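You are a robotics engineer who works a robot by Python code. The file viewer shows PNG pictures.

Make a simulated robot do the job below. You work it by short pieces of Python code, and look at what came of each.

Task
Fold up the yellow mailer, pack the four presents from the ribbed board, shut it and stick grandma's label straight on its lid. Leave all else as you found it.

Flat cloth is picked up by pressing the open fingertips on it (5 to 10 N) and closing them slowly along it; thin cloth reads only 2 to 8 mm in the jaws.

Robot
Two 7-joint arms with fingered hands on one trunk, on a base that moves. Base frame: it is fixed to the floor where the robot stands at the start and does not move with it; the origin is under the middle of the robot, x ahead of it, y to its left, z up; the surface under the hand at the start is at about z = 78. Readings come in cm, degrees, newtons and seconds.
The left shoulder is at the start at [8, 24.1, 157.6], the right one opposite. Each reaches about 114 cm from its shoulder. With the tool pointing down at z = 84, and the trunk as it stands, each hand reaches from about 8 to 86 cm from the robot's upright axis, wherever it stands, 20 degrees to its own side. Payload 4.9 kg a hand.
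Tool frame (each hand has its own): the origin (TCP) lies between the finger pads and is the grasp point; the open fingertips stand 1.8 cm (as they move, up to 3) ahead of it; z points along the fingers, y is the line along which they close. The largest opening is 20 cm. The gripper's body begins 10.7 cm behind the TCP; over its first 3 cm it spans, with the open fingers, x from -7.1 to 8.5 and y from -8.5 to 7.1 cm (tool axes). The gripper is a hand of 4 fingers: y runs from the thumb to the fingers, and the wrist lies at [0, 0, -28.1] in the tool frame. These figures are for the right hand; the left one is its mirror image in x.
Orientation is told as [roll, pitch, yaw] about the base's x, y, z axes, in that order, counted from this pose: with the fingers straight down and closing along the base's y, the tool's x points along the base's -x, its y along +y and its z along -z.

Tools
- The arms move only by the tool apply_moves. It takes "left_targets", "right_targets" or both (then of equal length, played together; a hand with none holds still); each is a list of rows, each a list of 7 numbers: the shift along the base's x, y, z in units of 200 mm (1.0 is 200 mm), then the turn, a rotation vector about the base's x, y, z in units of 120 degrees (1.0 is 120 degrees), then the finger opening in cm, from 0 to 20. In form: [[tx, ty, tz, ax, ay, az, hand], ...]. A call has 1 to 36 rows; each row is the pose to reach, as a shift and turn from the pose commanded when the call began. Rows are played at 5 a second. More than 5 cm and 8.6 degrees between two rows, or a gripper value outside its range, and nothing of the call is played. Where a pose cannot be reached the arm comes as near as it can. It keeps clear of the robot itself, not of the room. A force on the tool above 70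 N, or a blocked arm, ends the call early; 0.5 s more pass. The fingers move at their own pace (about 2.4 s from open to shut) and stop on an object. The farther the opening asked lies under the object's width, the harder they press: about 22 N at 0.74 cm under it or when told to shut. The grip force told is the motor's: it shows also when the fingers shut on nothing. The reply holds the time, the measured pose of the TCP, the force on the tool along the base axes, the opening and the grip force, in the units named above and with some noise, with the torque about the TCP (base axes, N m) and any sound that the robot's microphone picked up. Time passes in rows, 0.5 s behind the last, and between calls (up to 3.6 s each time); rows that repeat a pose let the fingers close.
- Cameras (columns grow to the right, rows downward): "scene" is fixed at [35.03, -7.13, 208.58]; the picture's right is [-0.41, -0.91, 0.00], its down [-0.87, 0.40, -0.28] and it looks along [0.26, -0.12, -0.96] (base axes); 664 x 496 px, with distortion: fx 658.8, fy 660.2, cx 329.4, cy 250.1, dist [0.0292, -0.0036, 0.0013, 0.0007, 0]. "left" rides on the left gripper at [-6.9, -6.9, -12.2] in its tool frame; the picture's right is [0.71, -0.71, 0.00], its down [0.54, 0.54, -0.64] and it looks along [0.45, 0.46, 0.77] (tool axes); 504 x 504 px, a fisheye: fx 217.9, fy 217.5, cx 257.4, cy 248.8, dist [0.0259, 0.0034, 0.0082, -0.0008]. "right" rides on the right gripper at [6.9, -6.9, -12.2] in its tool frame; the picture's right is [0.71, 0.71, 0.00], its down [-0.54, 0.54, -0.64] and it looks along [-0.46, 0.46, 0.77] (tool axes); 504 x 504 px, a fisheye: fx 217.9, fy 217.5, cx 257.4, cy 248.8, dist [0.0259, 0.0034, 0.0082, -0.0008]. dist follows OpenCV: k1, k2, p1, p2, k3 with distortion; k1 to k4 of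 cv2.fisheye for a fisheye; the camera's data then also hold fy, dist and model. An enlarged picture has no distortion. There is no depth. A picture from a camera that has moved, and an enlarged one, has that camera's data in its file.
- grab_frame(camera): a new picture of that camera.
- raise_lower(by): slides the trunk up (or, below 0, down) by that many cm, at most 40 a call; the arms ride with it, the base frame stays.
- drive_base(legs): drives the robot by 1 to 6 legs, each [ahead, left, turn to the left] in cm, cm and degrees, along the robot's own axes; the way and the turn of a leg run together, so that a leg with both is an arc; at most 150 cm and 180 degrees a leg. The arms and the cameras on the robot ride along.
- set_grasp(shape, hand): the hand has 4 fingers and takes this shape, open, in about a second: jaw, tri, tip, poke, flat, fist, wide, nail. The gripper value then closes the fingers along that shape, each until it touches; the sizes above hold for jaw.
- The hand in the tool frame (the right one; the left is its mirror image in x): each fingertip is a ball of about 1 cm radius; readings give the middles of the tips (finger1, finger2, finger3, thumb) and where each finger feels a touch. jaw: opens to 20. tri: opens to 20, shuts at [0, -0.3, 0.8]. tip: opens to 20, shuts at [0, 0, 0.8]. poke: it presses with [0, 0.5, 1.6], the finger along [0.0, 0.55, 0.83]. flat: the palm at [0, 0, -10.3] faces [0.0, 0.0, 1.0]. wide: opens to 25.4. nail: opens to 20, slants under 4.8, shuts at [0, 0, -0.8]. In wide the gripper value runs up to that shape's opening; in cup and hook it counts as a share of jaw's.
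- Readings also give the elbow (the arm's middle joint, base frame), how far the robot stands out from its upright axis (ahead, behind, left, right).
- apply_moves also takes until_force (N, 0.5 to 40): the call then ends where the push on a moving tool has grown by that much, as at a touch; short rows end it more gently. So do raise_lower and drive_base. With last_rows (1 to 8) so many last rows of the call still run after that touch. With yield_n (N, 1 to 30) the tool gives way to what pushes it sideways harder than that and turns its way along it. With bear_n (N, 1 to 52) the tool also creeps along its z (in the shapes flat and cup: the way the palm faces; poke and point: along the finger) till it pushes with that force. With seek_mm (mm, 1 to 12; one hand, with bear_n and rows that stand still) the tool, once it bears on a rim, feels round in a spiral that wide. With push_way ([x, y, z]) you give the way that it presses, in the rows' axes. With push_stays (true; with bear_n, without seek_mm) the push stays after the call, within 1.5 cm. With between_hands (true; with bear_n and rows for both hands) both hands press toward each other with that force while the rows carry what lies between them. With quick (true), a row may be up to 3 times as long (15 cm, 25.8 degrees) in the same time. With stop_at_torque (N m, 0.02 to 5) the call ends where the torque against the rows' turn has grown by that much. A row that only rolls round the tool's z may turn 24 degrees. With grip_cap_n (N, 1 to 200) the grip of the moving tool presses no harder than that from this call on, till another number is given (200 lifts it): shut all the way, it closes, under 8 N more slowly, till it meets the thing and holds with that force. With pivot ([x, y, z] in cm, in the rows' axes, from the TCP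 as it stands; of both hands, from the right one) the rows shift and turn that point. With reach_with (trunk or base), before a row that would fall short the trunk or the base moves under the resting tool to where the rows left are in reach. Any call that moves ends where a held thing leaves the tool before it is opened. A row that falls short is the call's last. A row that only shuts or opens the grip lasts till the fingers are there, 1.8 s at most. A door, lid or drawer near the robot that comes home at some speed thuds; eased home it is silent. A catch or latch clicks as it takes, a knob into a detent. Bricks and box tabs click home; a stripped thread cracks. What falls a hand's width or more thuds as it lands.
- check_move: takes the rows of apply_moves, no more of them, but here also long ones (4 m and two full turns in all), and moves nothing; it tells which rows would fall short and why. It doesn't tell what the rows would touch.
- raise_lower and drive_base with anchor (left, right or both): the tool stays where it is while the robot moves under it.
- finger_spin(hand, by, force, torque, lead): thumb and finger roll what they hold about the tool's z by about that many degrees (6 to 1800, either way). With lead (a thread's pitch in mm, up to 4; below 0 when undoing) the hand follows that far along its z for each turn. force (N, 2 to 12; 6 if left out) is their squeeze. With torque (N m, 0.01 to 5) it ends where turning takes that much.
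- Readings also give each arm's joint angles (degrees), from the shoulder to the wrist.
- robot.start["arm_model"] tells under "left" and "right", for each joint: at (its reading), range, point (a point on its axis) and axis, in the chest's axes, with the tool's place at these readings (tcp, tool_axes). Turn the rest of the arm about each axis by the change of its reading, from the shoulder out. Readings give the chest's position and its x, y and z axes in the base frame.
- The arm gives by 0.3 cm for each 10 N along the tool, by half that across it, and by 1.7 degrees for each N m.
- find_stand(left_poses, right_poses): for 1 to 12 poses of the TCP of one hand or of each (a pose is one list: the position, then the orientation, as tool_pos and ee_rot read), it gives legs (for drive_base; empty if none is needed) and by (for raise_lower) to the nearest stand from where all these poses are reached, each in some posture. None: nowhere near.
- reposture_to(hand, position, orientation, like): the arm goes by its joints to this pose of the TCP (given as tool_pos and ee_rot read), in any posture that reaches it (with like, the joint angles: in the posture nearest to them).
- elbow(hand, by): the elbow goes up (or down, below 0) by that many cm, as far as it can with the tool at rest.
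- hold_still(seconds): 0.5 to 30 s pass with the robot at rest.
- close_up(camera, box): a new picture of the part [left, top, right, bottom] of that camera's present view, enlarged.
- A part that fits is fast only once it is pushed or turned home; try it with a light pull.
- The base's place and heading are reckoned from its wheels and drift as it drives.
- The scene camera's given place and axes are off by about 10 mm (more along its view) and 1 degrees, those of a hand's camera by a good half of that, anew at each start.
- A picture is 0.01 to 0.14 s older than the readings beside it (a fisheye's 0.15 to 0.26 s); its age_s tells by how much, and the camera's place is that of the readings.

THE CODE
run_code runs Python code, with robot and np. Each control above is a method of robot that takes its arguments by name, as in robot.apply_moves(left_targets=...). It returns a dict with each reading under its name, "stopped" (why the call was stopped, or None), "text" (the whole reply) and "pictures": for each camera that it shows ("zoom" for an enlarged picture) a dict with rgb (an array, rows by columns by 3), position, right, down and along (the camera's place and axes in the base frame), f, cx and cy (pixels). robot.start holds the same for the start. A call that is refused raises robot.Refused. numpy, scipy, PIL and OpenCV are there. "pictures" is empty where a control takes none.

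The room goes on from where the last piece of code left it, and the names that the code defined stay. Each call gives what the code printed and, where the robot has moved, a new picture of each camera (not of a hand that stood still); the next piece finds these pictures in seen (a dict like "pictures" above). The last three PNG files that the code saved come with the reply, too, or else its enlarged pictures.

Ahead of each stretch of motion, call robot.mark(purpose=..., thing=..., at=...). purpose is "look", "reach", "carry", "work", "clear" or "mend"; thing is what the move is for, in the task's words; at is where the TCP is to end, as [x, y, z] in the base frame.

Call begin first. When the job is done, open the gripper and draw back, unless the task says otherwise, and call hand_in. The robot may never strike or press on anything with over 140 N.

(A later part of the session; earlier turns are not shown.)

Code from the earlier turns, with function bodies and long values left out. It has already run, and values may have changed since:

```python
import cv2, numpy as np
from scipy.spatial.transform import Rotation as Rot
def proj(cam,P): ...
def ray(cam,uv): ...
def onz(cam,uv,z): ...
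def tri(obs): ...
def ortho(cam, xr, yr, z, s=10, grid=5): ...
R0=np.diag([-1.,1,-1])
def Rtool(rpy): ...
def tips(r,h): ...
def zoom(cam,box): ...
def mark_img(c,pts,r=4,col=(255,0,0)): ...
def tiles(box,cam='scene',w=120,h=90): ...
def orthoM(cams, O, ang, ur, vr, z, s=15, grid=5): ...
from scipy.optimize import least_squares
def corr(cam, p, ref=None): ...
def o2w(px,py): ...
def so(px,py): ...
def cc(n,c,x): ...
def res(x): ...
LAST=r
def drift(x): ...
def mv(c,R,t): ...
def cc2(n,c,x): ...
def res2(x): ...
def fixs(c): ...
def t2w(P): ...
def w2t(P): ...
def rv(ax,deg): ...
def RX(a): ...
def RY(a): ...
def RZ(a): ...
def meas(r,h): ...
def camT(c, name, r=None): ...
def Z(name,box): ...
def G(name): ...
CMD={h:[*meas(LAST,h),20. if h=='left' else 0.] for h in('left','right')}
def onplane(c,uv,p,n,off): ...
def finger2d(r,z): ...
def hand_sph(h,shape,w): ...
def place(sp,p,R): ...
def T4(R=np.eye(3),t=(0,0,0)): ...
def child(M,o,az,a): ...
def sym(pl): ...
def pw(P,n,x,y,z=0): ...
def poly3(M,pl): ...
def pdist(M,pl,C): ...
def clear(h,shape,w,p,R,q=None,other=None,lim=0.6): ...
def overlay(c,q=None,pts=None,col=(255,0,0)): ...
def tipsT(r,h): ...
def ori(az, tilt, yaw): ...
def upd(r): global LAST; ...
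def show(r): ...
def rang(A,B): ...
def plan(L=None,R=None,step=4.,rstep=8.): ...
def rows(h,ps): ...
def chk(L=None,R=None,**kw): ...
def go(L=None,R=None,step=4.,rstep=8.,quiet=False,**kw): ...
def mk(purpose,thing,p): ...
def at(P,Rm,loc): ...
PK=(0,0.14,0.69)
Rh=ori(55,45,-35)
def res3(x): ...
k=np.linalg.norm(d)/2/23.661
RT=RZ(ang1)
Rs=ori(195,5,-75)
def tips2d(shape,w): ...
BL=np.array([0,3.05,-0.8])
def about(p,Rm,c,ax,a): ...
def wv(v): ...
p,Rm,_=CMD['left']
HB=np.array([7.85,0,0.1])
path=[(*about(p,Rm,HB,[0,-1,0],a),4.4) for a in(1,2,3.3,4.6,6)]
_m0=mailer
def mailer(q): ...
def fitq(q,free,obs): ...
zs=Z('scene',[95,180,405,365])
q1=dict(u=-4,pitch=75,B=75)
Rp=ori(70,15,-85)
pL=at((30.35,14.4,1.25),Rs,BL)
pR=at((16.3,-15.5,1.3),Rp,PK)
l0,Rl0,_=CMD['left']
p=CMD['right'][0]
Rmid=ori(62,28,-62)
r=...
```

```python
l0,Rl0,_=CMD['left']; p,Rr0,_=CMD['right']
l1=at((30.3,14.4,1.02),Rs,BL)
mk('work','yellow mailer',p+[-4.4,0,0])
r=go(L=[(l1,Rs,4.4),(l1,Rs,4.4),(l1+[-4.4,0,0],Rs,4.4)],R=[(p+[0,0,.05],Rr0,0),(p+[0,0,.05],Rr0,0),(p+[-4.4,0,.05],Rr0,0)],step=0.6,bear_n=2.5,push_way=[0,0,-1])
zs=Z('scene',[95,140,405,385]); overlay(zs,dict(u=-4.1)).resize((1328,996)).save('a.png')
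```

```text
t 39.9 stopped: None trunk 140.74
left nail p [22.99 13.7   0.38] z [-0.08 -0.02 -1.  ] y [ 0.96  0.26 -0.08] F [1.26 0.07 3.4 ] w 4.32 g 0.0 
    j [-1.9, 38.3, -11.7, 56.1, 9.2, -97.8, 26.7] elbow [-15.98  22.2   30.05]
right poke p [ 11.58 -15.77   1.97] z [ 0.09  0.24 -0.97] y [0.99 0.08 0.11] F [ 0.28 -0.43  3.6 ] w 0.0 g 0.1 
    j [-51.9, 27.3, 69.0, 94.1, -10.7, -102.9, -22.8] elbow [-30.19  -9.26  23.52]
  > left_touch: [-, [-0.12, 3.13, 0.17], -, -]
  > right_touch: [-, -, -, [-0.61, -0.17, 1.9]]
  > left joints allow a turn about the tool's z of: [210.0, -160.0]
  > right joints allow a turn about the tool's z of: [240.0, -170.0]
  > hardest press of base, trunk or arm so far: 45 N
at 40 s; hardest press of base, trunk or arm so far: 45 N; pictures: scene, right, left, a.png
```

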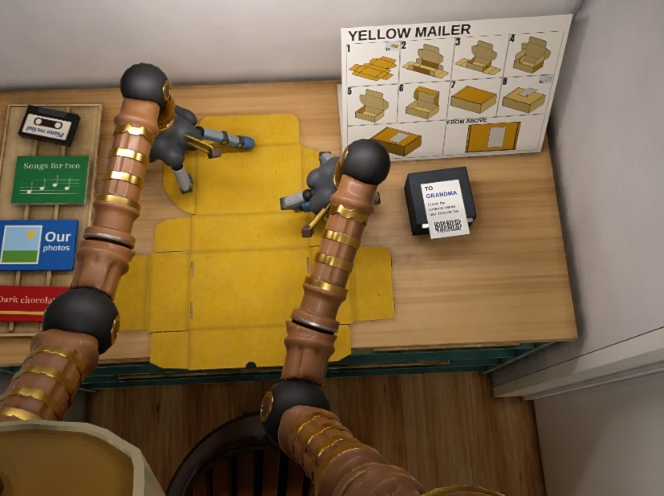

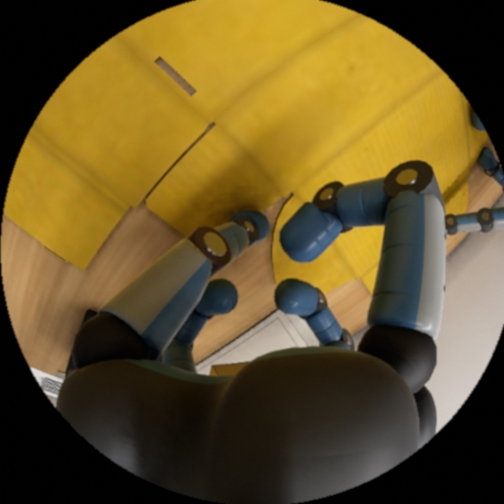

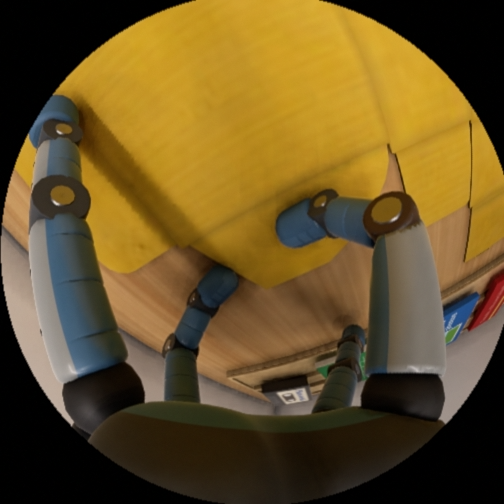

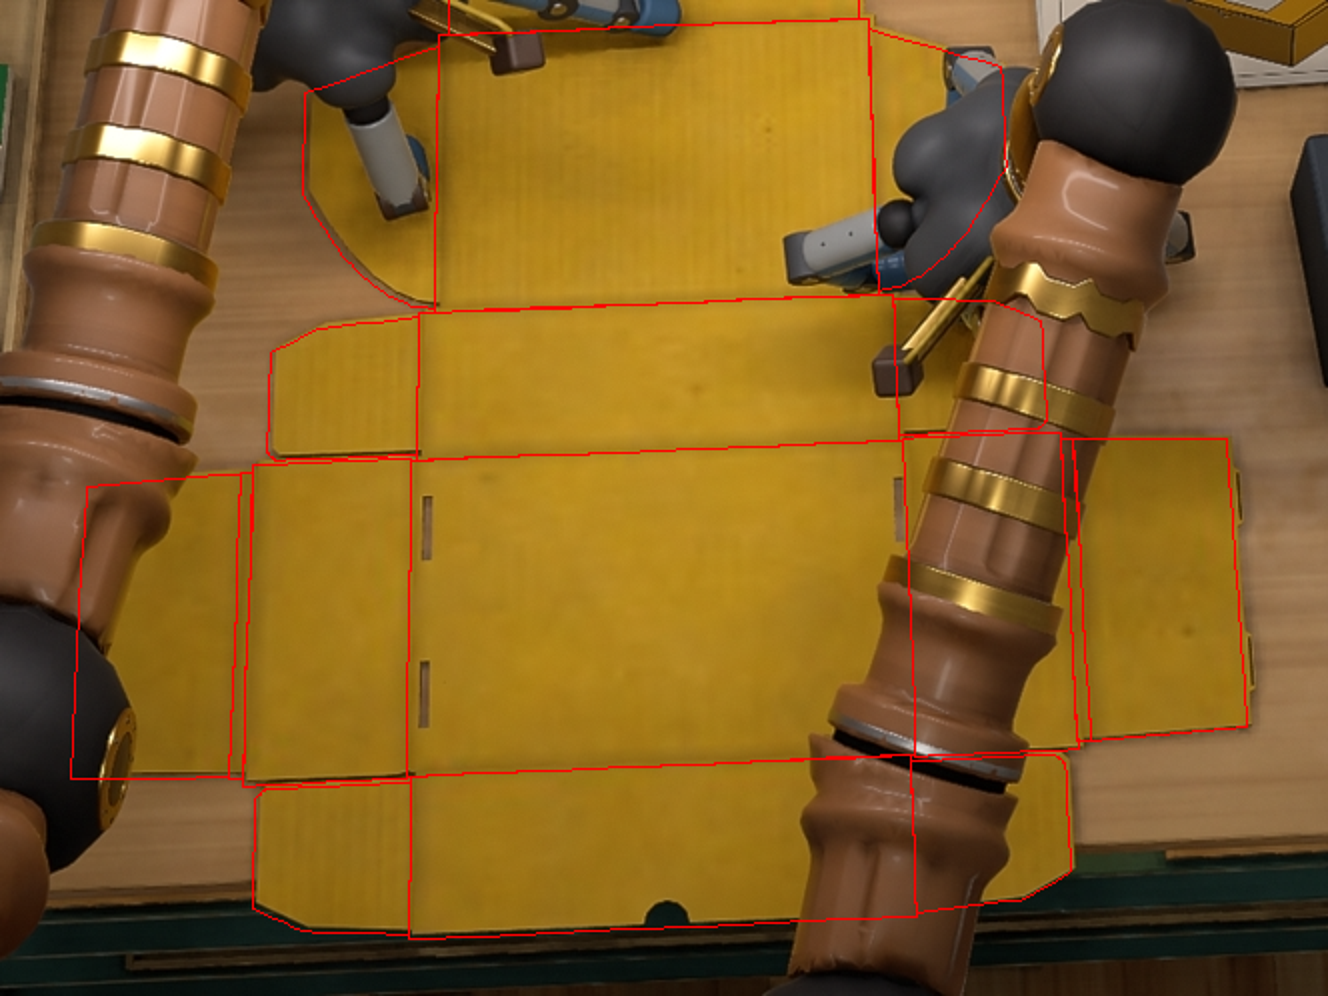

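```python
AM=robot.start['arm_model']
def chestT(r,dz=0):
    A=np.array(r['chest axes']); 
    return RT.T@A.T if abs((RT.T@A.T)[0,0]-1)<abs((RT.T@A)[0,0]-1) else RT.T@A, w2t(r['chest position'])+[0,0,dz]
def fk(h,j,r=None,dz=0):
    m=AM[h]; M=np.eye(4); pts=[]
    for i in range(7):
        pts.append((M@np.append(m['point'][i],1))[:3])
        Q=rv(m['axis'][i],j[i]-m['at'][i]); c=np.array(m['point'][i]); M=M@T4(Q,c-Q@c)
    p=(M@np.append(m['tcp'],1))[:3]; Rm=M[:3,:3]@np.array(m['tool_axes']).T
    C,c0=chestT(r or LAST,dz); return C@p+c0,C@Rm,np.array(pts)@C.T+c0
for h in('left','right'):
    p,Rm,pt=fk(h,LAST[h+'_joint angles']); print(p-meas(LAST,h)[0],rang(Rm,meas(LAST,h)[1]),pt[3],pt[1],pt[5])
def ik(h,p,Rm,j0=None,elbow=None,dz=0,we=0.05):
    j0=np.array(LAST[h+'_joint angles'] if j0 is None else j0,float); rg=np.array(AM[h]['range'])
    def f(j):
        a,B,pt=fk(h,j,dz=dz); e=[a-p,30*Rot.from_matrix(B@Rm.T).as_rotvec(),0.001*(j-j0)]
        if elbow is not None: e.append(we*(pt[3]-elbow))
        return np.concatenate(e)
    s=least_squares(f,np.clip(j0,rg[:,0]+1.1,rg[:,1]-1.1),bounds=(rg[:,0]+1,rg[:,1]-1)); return s.x,np.linalg.norm(s.fun[:6]),fk(h,s.x,dz=dz)[2][3]
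Q=dict(u=-4.05,v=-0.1)
Rb=ori(100,20,-90); pH=at((10.2,-4,1.4),Rb,PK)
for dz in(0,9):
    print(dz,'R',ik('right',pH+[0,0,3],Rb,elbow=np.array([-25,-42,40]),dz=dz))
HB=np.array([-4.05+7.96,0,0.1]); TH=np.array([0,-6,0.8])
def liftpose(a,tilt,rad=22.3,off=1.25,V=7.5):
    Rm=ori(-5,tilt,-95); c,s=np.cos(np.radians(a)),np.sin(np.radians(a))
    return at(HB+[-rad*c-off*s,V,rad*s-off*c],Rm,TH),Rm
for a,t in((0,30),(20,32),(40,38),(60,45),(75,50)):
    p,Rm=liftpose(a,t); print(a,p,ik('left',p,Rm,elbow=np.array([-38,38,30]),dz=9),clear('left','tip',10,p,Rm,{**Q,'pitch':a,'B':a},('right','poke',0,pH,Rb)))
```

```text
[-0.31  0.02  0.41] 0.2640304553126723 [-15.9   22.11  30.17] [-46.74  23.99  62.78] [24.81 14.28 28.78]
[-0.36  0.06  0.4 ] 0.23530175836612457 [-30.24  -9.44  23.73] [-46.73 -24.2   62.82] [  8.71 -22.49  29.49]
0 R (array([ 39.54,  50.6 , -89.79,  89.  ,  66.32, -76.89,  47.68]), np.float64(0.010573780286327439), array([-17.44, -43.03,  34.45]))
9 R (array([ 37.05,  41.23, -85.07,  78.61,  58.84, -74.46,  38.53]), np.float64(0.017404524299348027), array([-20.51, -38.85,  38.42]))
0 [-13.61   7.08   2.54] (array([-96.92, -35.58,  29.54, 118.28, -11.55, -75.34,  70.68]), np.float64(0.03483894232653344), array([-41.96,  46.64,  33.28])) ['table/thtip 0.5', 'F/th2 -0.8']
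20 [-12.83   7.09  10.41] (array([-94.32, -35.63,  31.25, 128.47, -11.31, -83.02,  65.26]), np.float64(0.04050524288371307), array([-42.87,  46.91,  33.34])) ['F/th2 -0.1']
40 [-9.76  7.13 17.8 ] (array([-92.9 , -34.07,  34.65, 135.24, -14.22, -86.72,  59.71]), np.float64(0.04098044009844149), array([-43.29,  46.05,  32.8 ])) ['F/thtip 0.2']
60 [-4.66  7.18 23.6 ] (array([-92.97, -30.88,  41.08, 137.39, -16.35, -85.83,  53.24]), np.float64(0.033736827251819035), array([-43.  ,  44.07,  31.77])) ['F/thtip 0.2']
75 [ 0.16  7.22 26.43] (array([-94.73, -28.08,  47.87, 135.71, -16.87, -82.25,  48.96]), np.float64(0.024468558398904744), array([-42.17,  42.25,  30.99])) ['F/thtip 0.2']
at 40 s; hardest press of base, trunk or arm so far: 45 N; pictures: none, as the robot has not moved
```

```python
mk('clear','yellow mailer',CMD['right'][0]+[0,0,9])
r=robot.raise_lower(by=9); upd(r)
def Wpose(p,Rm):
    e=Rot.from_matrix(RT@Rm@R0.T).as_euler('xyz',degrees=True); return [float(x) for x in t2w(p)],[float(x) for x in e]
def jpath(h,j1,n=6):
    j0=np.array(LAST[h+'_joint angles'])
    for s in np.linspace(0,1,n):
        p,Rm,pt=fk(h,j0+(j1-j0)*s); print('  ',p,Rm[:,2],'elb',pt[3])
jR=ik('right',pH+[0,0,4],Rb,elbow=np.array([-25,-42,40]))[0]; jpath('right',jR)
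p0,Rl=liftpose(0,30,rad=22.6,off=2.4); pl=p0+[-3,0,6]
jL=ik('left',pl,Rl,elbow=np.array([-45,38,28]))[0]; print(jL); jpath('left',jL)
```

```text
[ 11.29 -15.62  11.14] [ 0.09  0.24 -0.97] elb [-30.16  -9.37  32.71]
   [23.52 -7.15 23.2 ] [ 0.31  0.34 -0.88] elb [-24.31 -12.17  34.7 ]
   [28.49 -0.   31.24] [ 0.4   0.42 -0.81] elb [-19.86 -16.99  36.43]
   [27.56  4.37 30.63] [ 0.35  0.46 -0.82] elb [-17.44 -23.45  37.65]
   [21.75  3.41 20.95] [ 0.19  0.42 -0.89] elb [-17.53 -31.03  38.26]
   [10.09 -4.24  6.06] [-0.06  0.34 -0.94] elb [-20.54 -39.06  38.4 ]
[-78.6  -33.52  18.17 127.08 -16.01 -79.51  60.44]
   [22.58 13.74  9.47] [-0.09 -0.02 -1.  ] elb [-15.73  22.11  39.2 ]
   [11.95  0.48  3.04] [-0.02 -0.03 -1.  ] elb [-25.79  17.09  32.57]
   [-0.34 -4.94 -1.11] [ 0.05 -0.02 -1.  ] elb [-36.9   17.79  28.36]
   [-10.54  -3.48  -2.31] [ 0.16  0.   -0.99] elb [-46.05  24.02  26.86]
   [-16.14   1.89   0.31] [ 0.31  0.01 -0.95] elb [-50.74  34.08  28.19]
   [-16.9    7.06   7.39] [ 0.5  -0.04 -0.87] elb [-49.62  45.26  32.3 ]
at 42 s; hardest press of base, trunk or arm so far: 45 N; pictures: scene, right, left
```

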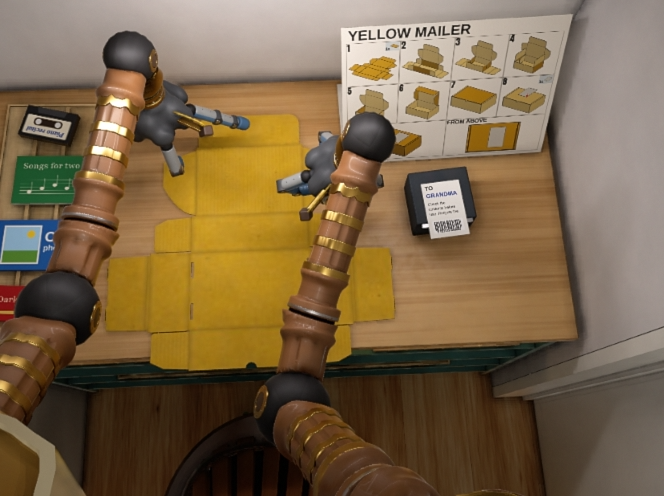

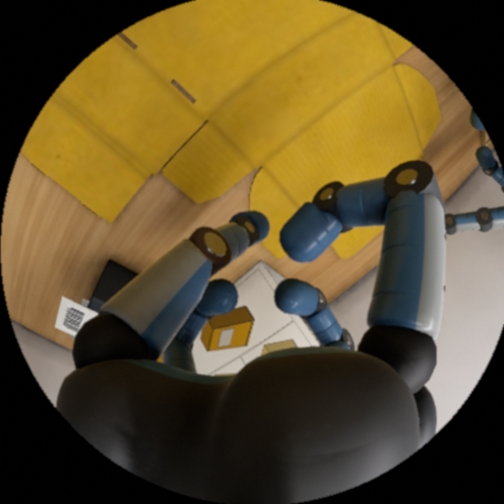

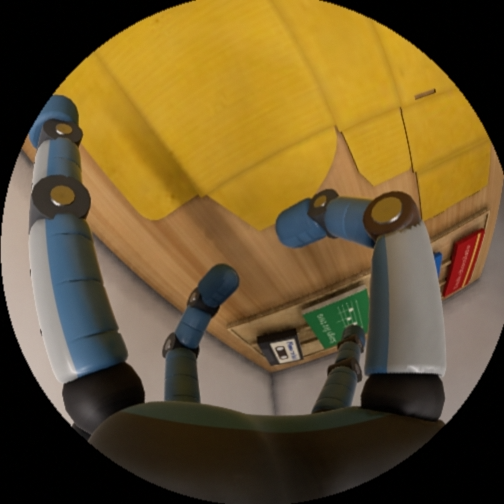

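```python
mk('reach','yellow mailer',pH)
r=go(L=[((-3,17,10),ori(-5,15,-92),10)],R=[(pH+[0,-1,3.5],Rb,0)],step=4.5)
r=robot.elbow(hand='right',by=7); upd(r); show(r)
```

```text
t 44.1 stopped: None trunk 149.92
left nail p [-3.51 16.91 10.03] z [ 0.26 -0.02 -0.97] y [ 0.97 -0.03  0.26] F [ 0.61 -0.19  0.3 ] w 9.95 g 0.1 
    j [5.4, -10.7, -13.6, 120.4, -3.3, -94.8, 4.8] elbow [-50.88  22.52  27.31]
right poke p [ 9.76 -5.24  5.87] z [-0.06  0.33 -0.94] y [ 1.    0.01 -0.05] F [-1.45 -0.68  0.2 ] w 0.0 g 0.0 
    j [-55.2, 31.4, 70.9, 81.3, -11.3, -99.8, -12.1] elbow [-29.8   -6.57  34.29]
  > left joints allow a turn about the tool's z of: [180.0, -170.0]
  > right joints allow a turn about the tool's z of: [220.0, -180.0]
  > hardest press of base, trunk or arm so far: 45 N
t 45.5 stopped: None trunk 149.75
left nail p [-3.49 16.95 10.03] z [ 0.26 -0.02 -0.97] y [ 0.97 -0.03  0.26] F [0.46 0.18 0.  ] w 9.95 g 0.0 
    j [5.4, -10.7, -13.6, 120.5, -3.3, -94.9, 4.8] elbow [-50.88  22.52  27.31]
right poke p [ 9.91 -5.03  5.73] z [-0.06  0.34 -0.94] y [ 1.    0.01 -0.06] F [-0.3  -0.33 -0.1 ] w 0.0 g 0.1 
    j [-58.2, 48.5, 94.9, 81.1, -33.5, -93.0, -29.3] elbow [-25.68   1.57  41.93]
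  > hardest press of base, trunk or arm so far: 45 N
at 45 s; hardest press of base, trunk or arm so far: 45 N; pictures: scene, right, left
```

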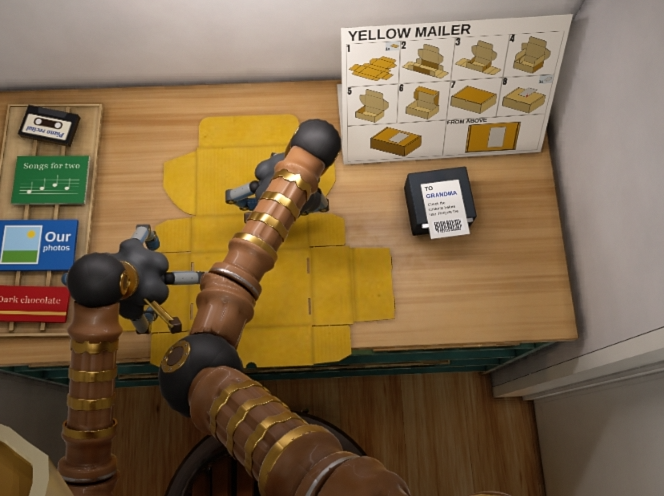

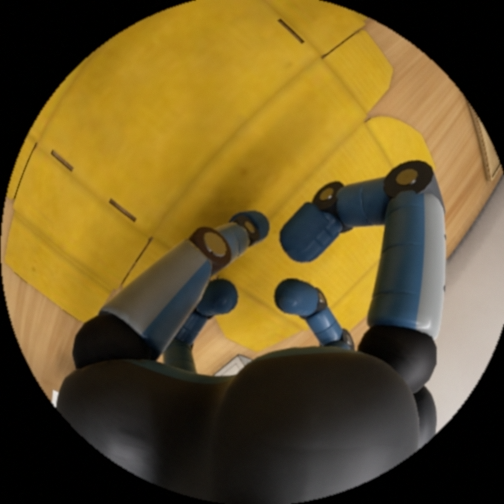

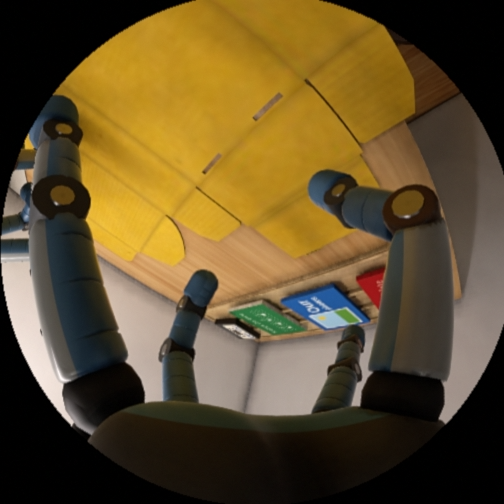

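```python
mk('mend','yellow mailer',CMD['right'][0])
r=robot.elbow(hand='right',by=-16); upd(r); show(r)
jR=ik('right',pH+[0,0,2.5],Rb,elbow=np.array([-25,-42,38]),j0=[37,41,-85,78,58,-74,38])[0]; print(jR); jpath('right',jR)
```

```text
t 48.9 stopped: None trunk 149.68
left nail p [-3.51 16.87 10.05] z [ 0.26 -0.02 -0.97] y [ 0.97 -0.03  0.26] F [ 0.17 -0.69  0.3 ] w 9.95 g 0.1 
    j [5.4, -10.7, -13.6, 120.4, -3.3, -94.8, 4.8] elbow [-50.88  22.52  27.31]
right poke p [ 9.94 -5.22  5.78] z [-0.06  0.34 -0.94] y [ 1.    0.01 -0.06] F [ 0.28  0.11 -0.4 ] w 0.0 g 0.1 
    j [-14.5, 17.5, 6.6, 81.0, 18.0, -98.5, 11.0] elbow [-29.95 -20.03  30.67]
  > right hand out of reach, approached as far as the arm can: row 1
  > hardest press of base, trunk or arm so far: 45 N
[ 36.33  39.93 -83.2   77.62  57.6  -75.04  37.42]
   [ 9.5  -5.23  5.89] [-0.06  0.33 -0.94] elb [-29.94 -20.44  30.36]
   [13.91 -0.17 10.44] [ 0.02  0.39 -0.92] elb [-26.49 -21.97  31.83]
   [16.09  2.75 13.1 ] [ 0.06  0.42 -0.91] elb [-23.62 -24.66  33.36]
   [16.17  3.26 13.02] [ 0.06  0.42 -0.91] elb [-21.6  -28.4   34.88]
   [14.23  1.02  9.99] [ 0.02  0.39 -0.92] elb [-20.66 -33.01  36.36]
   [10.09 -4.24  4.56] [-0.06  0.34 -0.94] elb [-21.   -38.24  37.82]
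at 49 s; hardest press of base, trunk or arm so far: 45 N; pictures: scene
```

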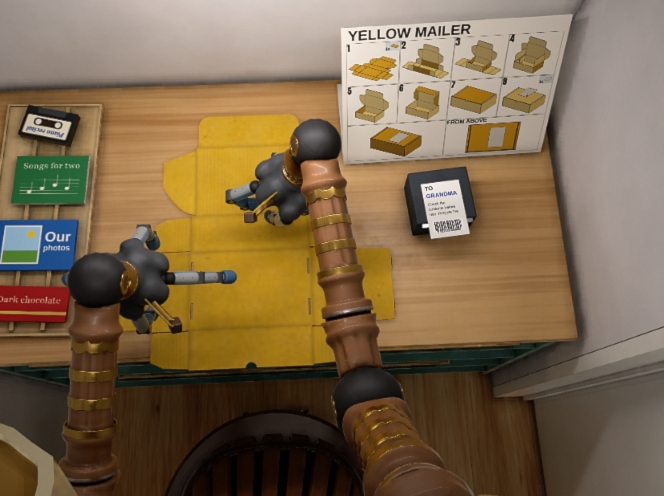

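```python
jR=ik('right',pH+[0,0,2.2],Rb,elbow=np.array([-28,-30,30]),j0=[10,20,-35,78,38,-90,28])[0]; print(jR); jpath('right',jR,4)
mk('reach','yellow mailer',pH)
pos,eul=Wpose(pH+[0,0,2.2],Rb)
r=robot.reposture_to(hand='right',position=pos,orientation=eul,like=[float(x) for x in jR]); upd(r); show(r)
```

```text
[ 21.13  23.29 -45.56  77.18  35.95 -89.13  23.64]
   [ 9.5  -5.23  5.89] [-0.06  0.33 -0.94] elb [-29.94 -20.44  30.36]
   [11.3  -3.59  6.92] [-0.03  0.35 -0.94] elb [-28.21 -22.7   30.95]
   [11.54 -3.24  6.43] [-0.03  0.35 -0.94] elb [-27.12 -25.56  31.46]
   [10.1  -4.24  4.26] [-0.06  0.34 -0.94] elb [-26.82 -28.9   31.85]
t 52.1 stopped: None trunk 149.71
left nail p [-3.51 16.86 10.05] z [ 0.26 -0.02 -0.97] y [ 0.97 -0.03  0.26] F [ 0.46  0.18 -0.1 ] w 9.95 g 0.1 
    j [5.4, -10.7, -13.6, 120.4, -3.3, -94.8, 4.8] elbow [-50.88  22.52  27.31]
right poke p [10.21 -4.31  4.38] z [-0.06  0.34 -0.94] y [ 1.    0.01 -0.06] F [-0.67  0.6   1.  ] w 0.0 g 0.0 
    j [19.4, 21.8, -42.1, 78.2, 34.1, -90.2, 22.5] elbow [-27.48 -28.39  31.41]
  > hardest press of base, trunk or arm so far: 45 N
at 52 s; hardest press of base, trunk or arm so far: 45 N; pictures: scene, right
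```

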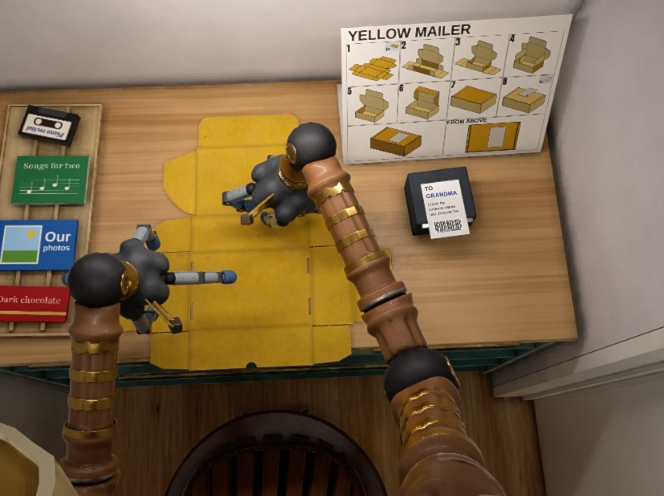

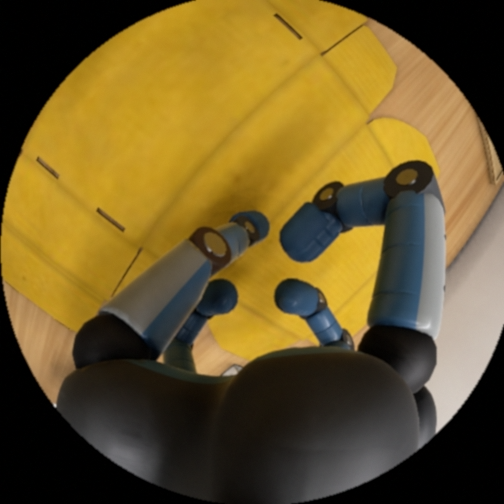

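```python
pH=at((9.0,-4,1.5),Rb,PK)
def liftpose(a,tilt,rad=22.5,off=1.25,V=8):
    Rm=ori(-12,tilt,-102); c,s=np.cos(np.radians(a)),np.sin(np.radians(a))
    return at(HB+[-rad*c-off*s,V,rad*s-off*c],Rm,TH),Rm
p0,Rl=liftpose(0,30,off=2.0)
pa=p0+[-3.3,0,4.5]; pb=p0+[-3.0,0,0.3]
for p in(pa,pb,p0): print(clear('left','tip',10,p,Rl,Q,lim=0.8))
chk(L=[(pa,Rl,10),(pb,Rl,10),(p0,Rl,10)]+[(*liftpose(a,t),10) for a,t in((20,32),(40,36),(60,42),(72,45))])
```

```text
[]
[]
['table/thtip 0.7', 'F/th2 -0.1']
every row is in reach
left fingertips at the last pose, as now bent (base frame): [[65.5, -11.4, 104.9], [78.3, -2.4, 107.7], [81.7, 12.9, 104.9], [71.3, 2.3, 99.2]]
at 52 s; hardest press of base, trunk or arm so far: 45 N; pictures: scene
```

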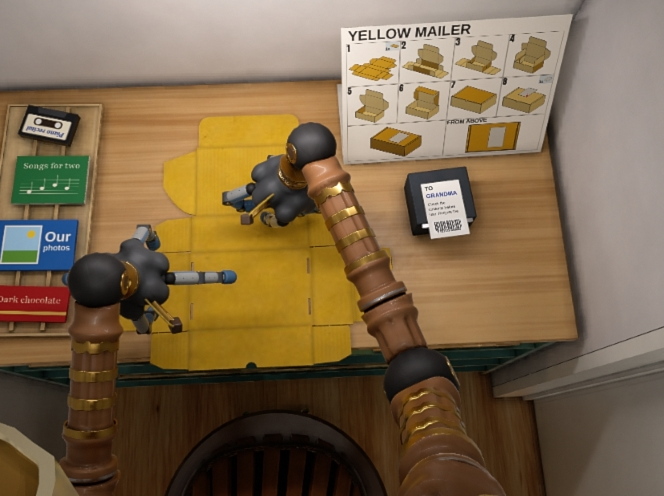

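```python
c=camT(seen.get('left',robot.grab_frame(camera='left')['pictures']['left']),'left'); p,Rm=meas(LAST,'left')
for nm,uv,off in(('th k1',(409,203),-1.35),('th k2',(338,192),-1.3)): print(nm,(onplane(c,uv,p,Rm[:,0],off)-p)@Rm)
print(finger2d(6,.8))
mk('reach','yellow mailer',p0)
r=go(L=[(pa,Rl,10)],R=[(pH+[0,0,0.2],Rb,0)],step=4,quiet=True)
p=CMD['right'][0].copy()
r=go(R=[(p,Rb,0)]*4,bear_n=10,push_way=[0,0,-1],push_stays=True,quiet=True)
r=go(L=[(pb,Rl,10),(p0,Rl,10)],step=[2,1])
print(tipsT(r,'left'))
overlay(G('left'),Q,tipsT(r,'left')).resize((1008,1008)).save('a.png')
```

```text
th k1 [-1.35 -8.71 -5.55]
th k2 [-1.3  -6.79 -2.19]
(array([[  5.7 , -10.6 ],
       [  8.37,  -5.51],
       [  7.84,  -1.69],
       [  6.  ,   0.8 ]]), array([ 27.68,  -7.93, -36.41]))
t 57.2 stopped: None trunk 149.7
left nail p [-13.87   6.88   1.75] z [ 0.49 -0.1  -0.87] y [ 0.85 -0.18  0.5 ] F [-2.47  0.53 -1.1 ] w 10.04 g 0.1 
    j [-1.4, -31.3, -18.8, 118.0, -13.4, -58.3, 6.9] elbow [-66.9   22.98  31.86]
right poke p [ 8.86 -4.22  2.35] z [-0.06  0.33 -0.94] y [ 1.    0.01 -0.06] F [-0.93  0.71  9.3 ] w 0.0 g 0.0 
    j [19.6, 20.2, -42.3, 77.6, 32.8, -88.7, 21.7] elbow [-28.54 -28.09  30.51]
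  > left_touch: [-, -, -, [0.11, -6.07, -1.51]]
  > right_still pressing with: 10
  > right_touch: [-, -, -, [-0.57, -0.12, 1.88]]
  > left joints allow a turn about the tool's z of: [240.0, -10.0]
  > hardest press of base, trunk or arm so far: 45 N
[[-17.56  -7.31   2.82]
 [ -8.35   5.63   3.96]
 [-11.48  21.25   2.94]
 [-18.68   7.94  -2.  ]]
at 57 s; hardest press of base, trunk or arm so far: 45 N; pictures: scene, right, left, a.png
```

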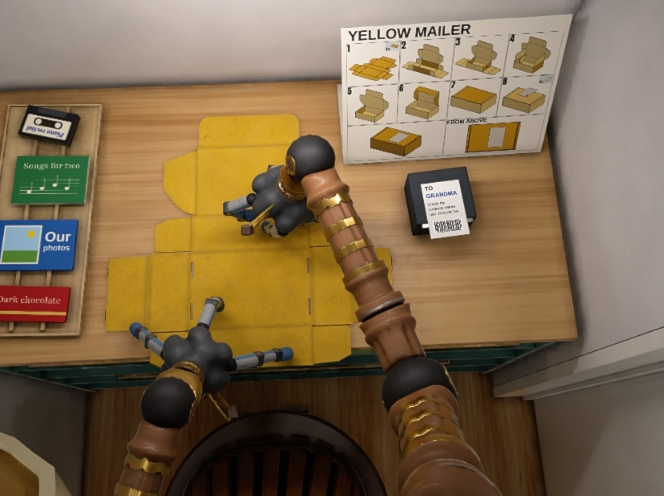

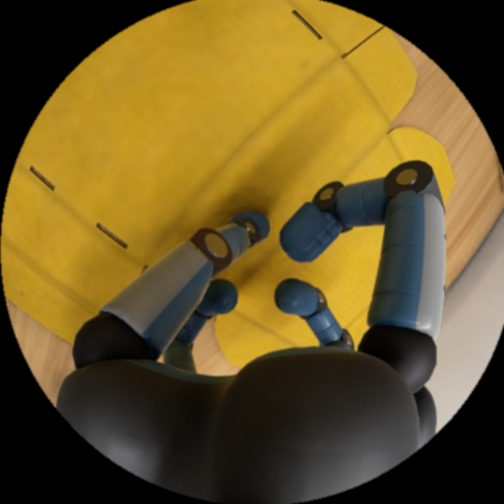

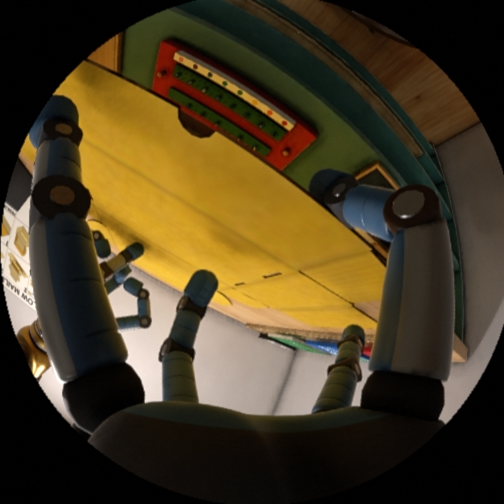

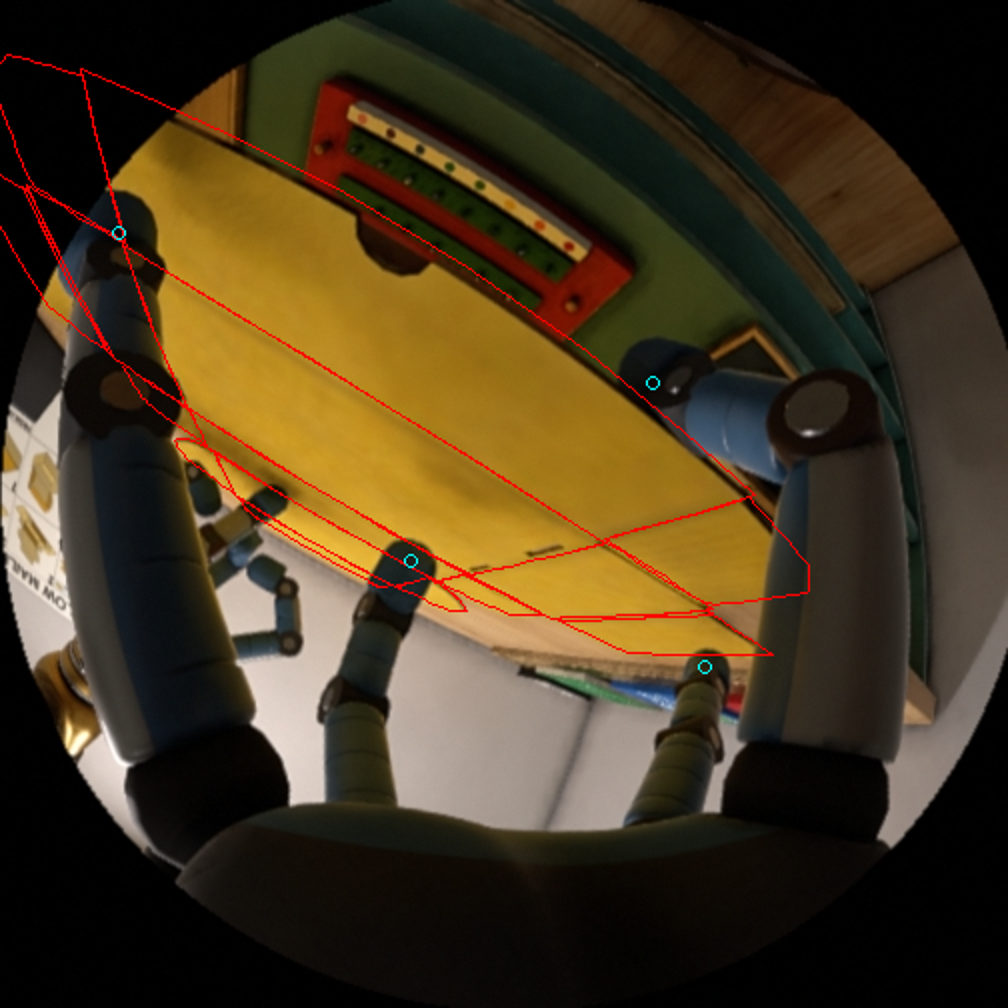

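```python
path=[(*liftpose(a,t,rad=22.3,off=o),10) for a,t,o in((4,33,1.9),(10,36,1.7),(18,38,1.5),(27,40,1.3),(36,40,1.25))]
mk('work','yellow mailer',path[-1][0])
r=go(L=path+[path[-1]]*2,step=2)
print(tipsT(r,'left'))
overlay(Z('scene',[95,140,405,385]),{**Q,'pitch':36,'B':36}).resize((1328,996)).save('a.png')
overlay(G('right'),{**Q,'pitch':36,'B':36}).resize((1008,1008)).save('b.png')
```

```text
t 59.9 stopped: None trunk 149.7
left nail p [-10.99   7.11  16.69] z [ 0.63 -0.13 -0.77] y [ 0.75 -0.16  0.64] F [-0.28 -0.11 -0.7 ] w 9.99 g 0.0 
    j [-2.7, -33.1, -19.6, 135.8, -14.2, -64.1, 4.8] elbow [-67.93  23.42  32.21]
right poke p [ 8.81 -4.17  2.5 ] z [-0.06  0.33 -0.94] y [ 1.    0.01 -0.06] F [-2.55 -1.98  7.9 ] w 0.0 g 0.1 
    j [19.6, 20.2, -42.2, 77.9, 32.8, -88.9, 21.8] elbow [-28.54 -28.09  30.51]
  > left_mean force: [-0.8, 0.49, -1.4]
  > left_touch: [-, -, -, [0.09, -5.3, 0.4]]
  > right_mean force: [-1.09, -0.14, 10.19]
  > right_still pressing with: 10
  > right_touch: [-, -, -, [-0.61, -0.1, 1.89]]
  > left joints allow a turn about the tool's z of: [240.0, -10.0]
  > hardest press of base, trunk or arm so far: 45 N
[[-14.89  -7.03  17.62]
 [ -5.94   5.95  19.84]
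 [ -8.76  21.52  17.75]
 [-14.97   7.94  12.21]]
at 60 s; hardest press of base, trunk or arm so far: 45 N; pictures: scene, left, a.png, b.png
```

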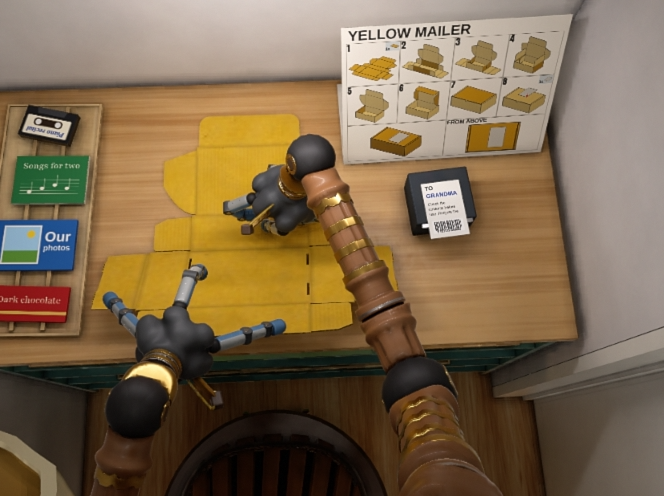

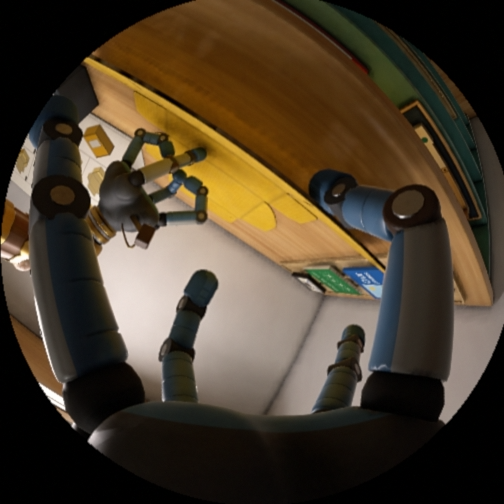

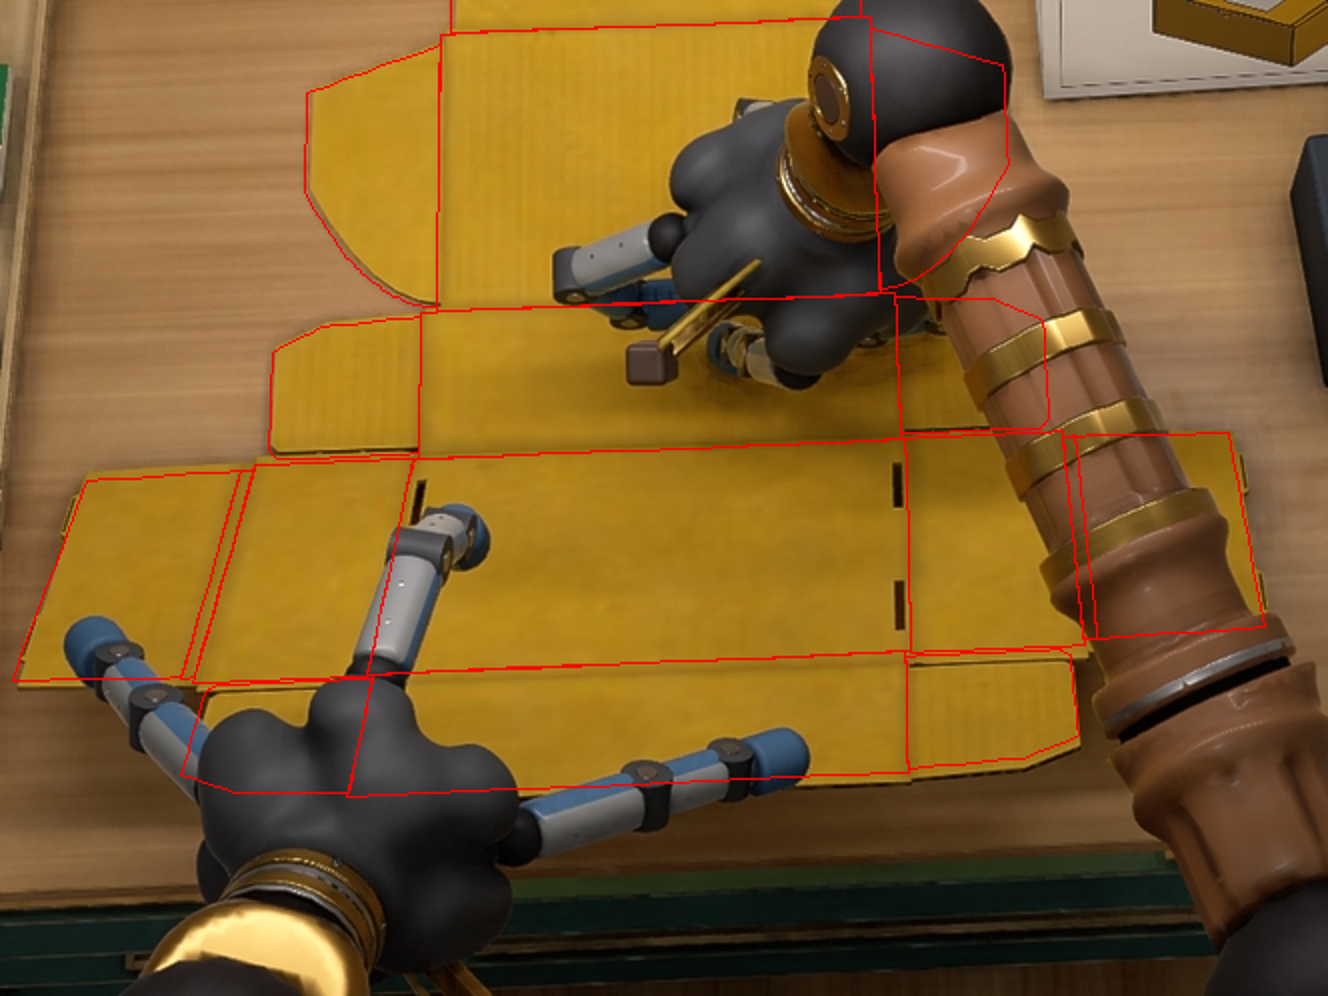

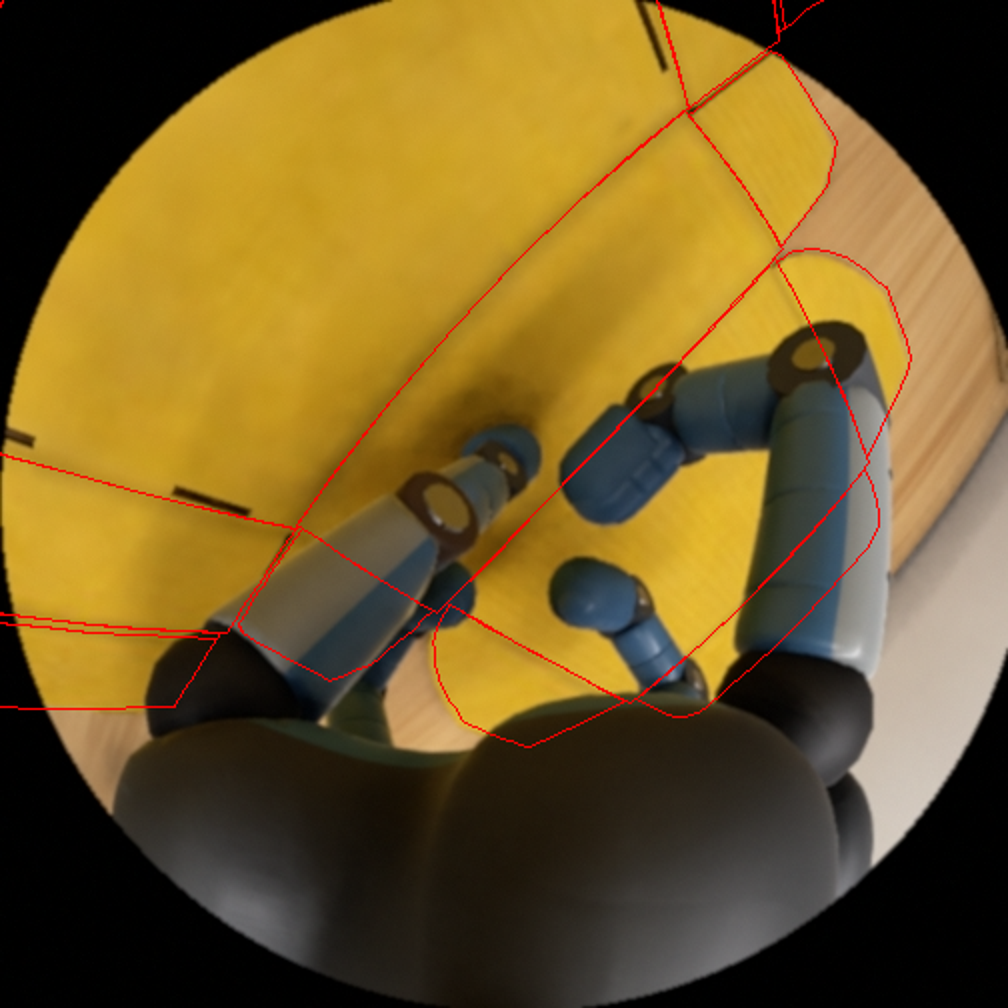

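```python
path=[(*liftpose(a,t,rad=22.2),10) for a,t in((44,40),(52,41),(60,42),(68,43))]
mk('work','yellow mailer',path[-1][0])
r=go(L=path+[path[-1]]*2,step=2.2)
zs=Z('scene',[95,140,405,385]); overlay(zs,{**Q,'pitch':67,'B':67,'F':3}).resize((1328,996)).save('a.png')
```

```text
t 62.1 stopped: None trunk 149.78
left nail p [-1.65  7.17 24.86] z [ 0.67 -0.14 -0.73] y [ 0.72 -0.14  0.68] F [-0.93  0.17 -0.8 ] w 9.98 g 0.2 
    j [-0.1, -17.5, -21.0, 137.3, -10.3, -77.9, 4.5] elbow [-56.38  22.64  27.65]
right poke p [ 8.91 -4.19  2.52] z [-0.06  0.34 -0.94] y [ 1.    0.01 -0.06] F [ 0.65 -0.82 10.4 ] w 0.0 g 0.0 
    j [19.7, 20.1, -42.2, 77.9, 32.8, -88.7, 21.6] elbow [-28.54 -28.09  30.51]
  > left_mean force: [-0.37, 0.56, -1.2]
  > left_touch: [-, -, -, [0.13, -5.18, 1.14]]
  > right_mean force: [0.84, 0.09, 9.5]
  > right_still pressing with: 10
  > right_touch: [-, -, -, [-0.56, -0.12, 1.98]]
  > left joints allow a turn about the tool's z of: [190.0, -50.0]
  > hardest press of base, trunk or arm so far: 45 N
at 62 s; hardest press of base, trunk or arm so far: 45 N; pictures: scene, left, a.png
```

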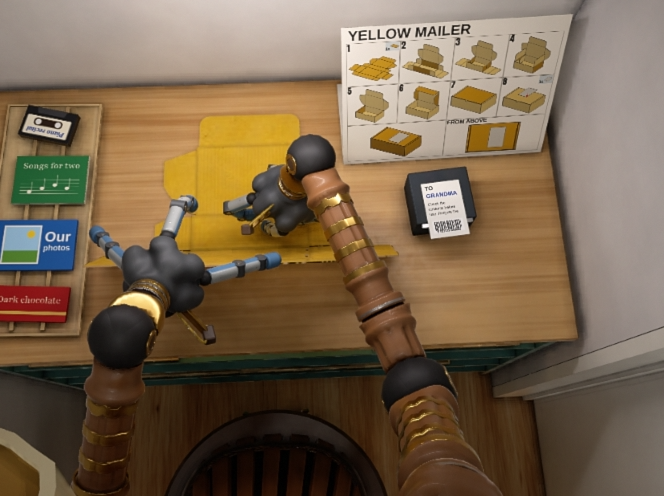

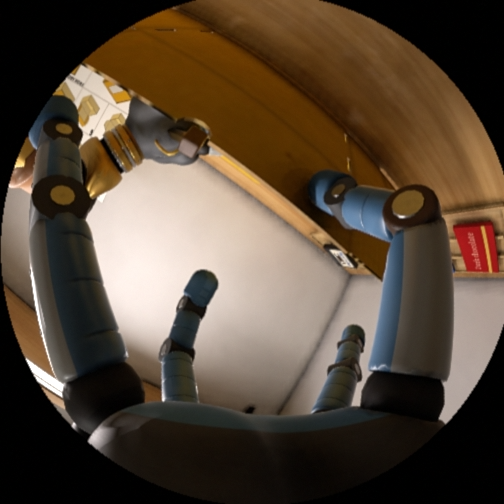

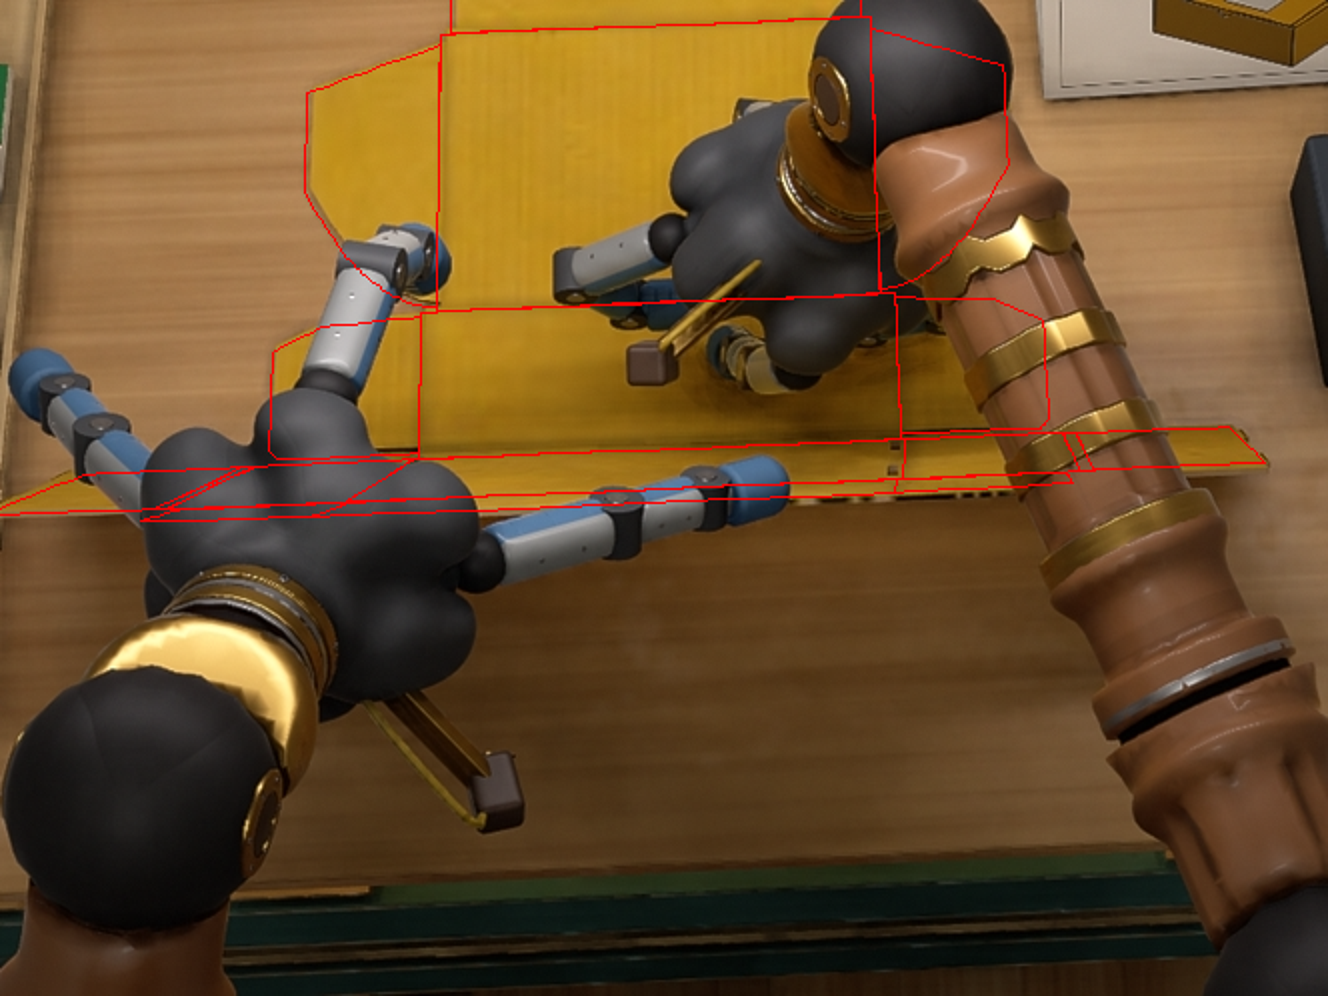

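```python
path=[(*liftpose(a,t,rad=22.2),10) for a,t in((60,42),(52,41),(43,40))]
mk('work','yellow mailer',path[-1][0])
r=go(L=path+[path[-1]]*2,step=3)
zs=Z('scene',[95,140,405,385]); overlay(zs,{**Q,'pitch':45,'B':45,'F':0}).resize((1328,996)).save('a.png')
```

```text
t 63.9 stopped: None trunk 149.77
left nail p [-9.43  7.35 18.77] z [ 0.63 -0.13 -0.76] y [ 0.75 -0.17  0.64] F [ 0.13 -0.59 -0.6 ] w 9.93 g 0.0 
    j [-2.5, -29.9, -19.9, 137.3, -13.5, -68.5, 4.0] elbow [-65.51  23.11  31.63]
right poke p [ 8.88 -4.27  2.37] z [-0.06  0.34 -0.94] y [ 1.    0.01 -0.06] F [ 0.14 -1.45  9.7 ] w 0.0 g 0.1 
    j [19.6, 20.2, -42.1, 77.6, 32.8, -88.6, 21.6] elbow [-28.54 -28.09  30.51]
  > left_mean force: [-0.66, -0.1, -0.16]
  > left_touch: [-, -, -, [0.07, -5.06, 0.74]]
  > right_mean force: [0.01, 0.15, 10.1]
  > right_still pressing with: 10
  > right_touch: [-, -, -, [-0.6, -0.1, 1.94]]
  > left joints allow a turn about the tool's z of: [240.0, -10.0]
  > hardest press of base, trunk or arm so far: 45 N
at 64 s; hardest press of base, trunk or arm so far: 45 N; pictures: scene, left, a.png
```

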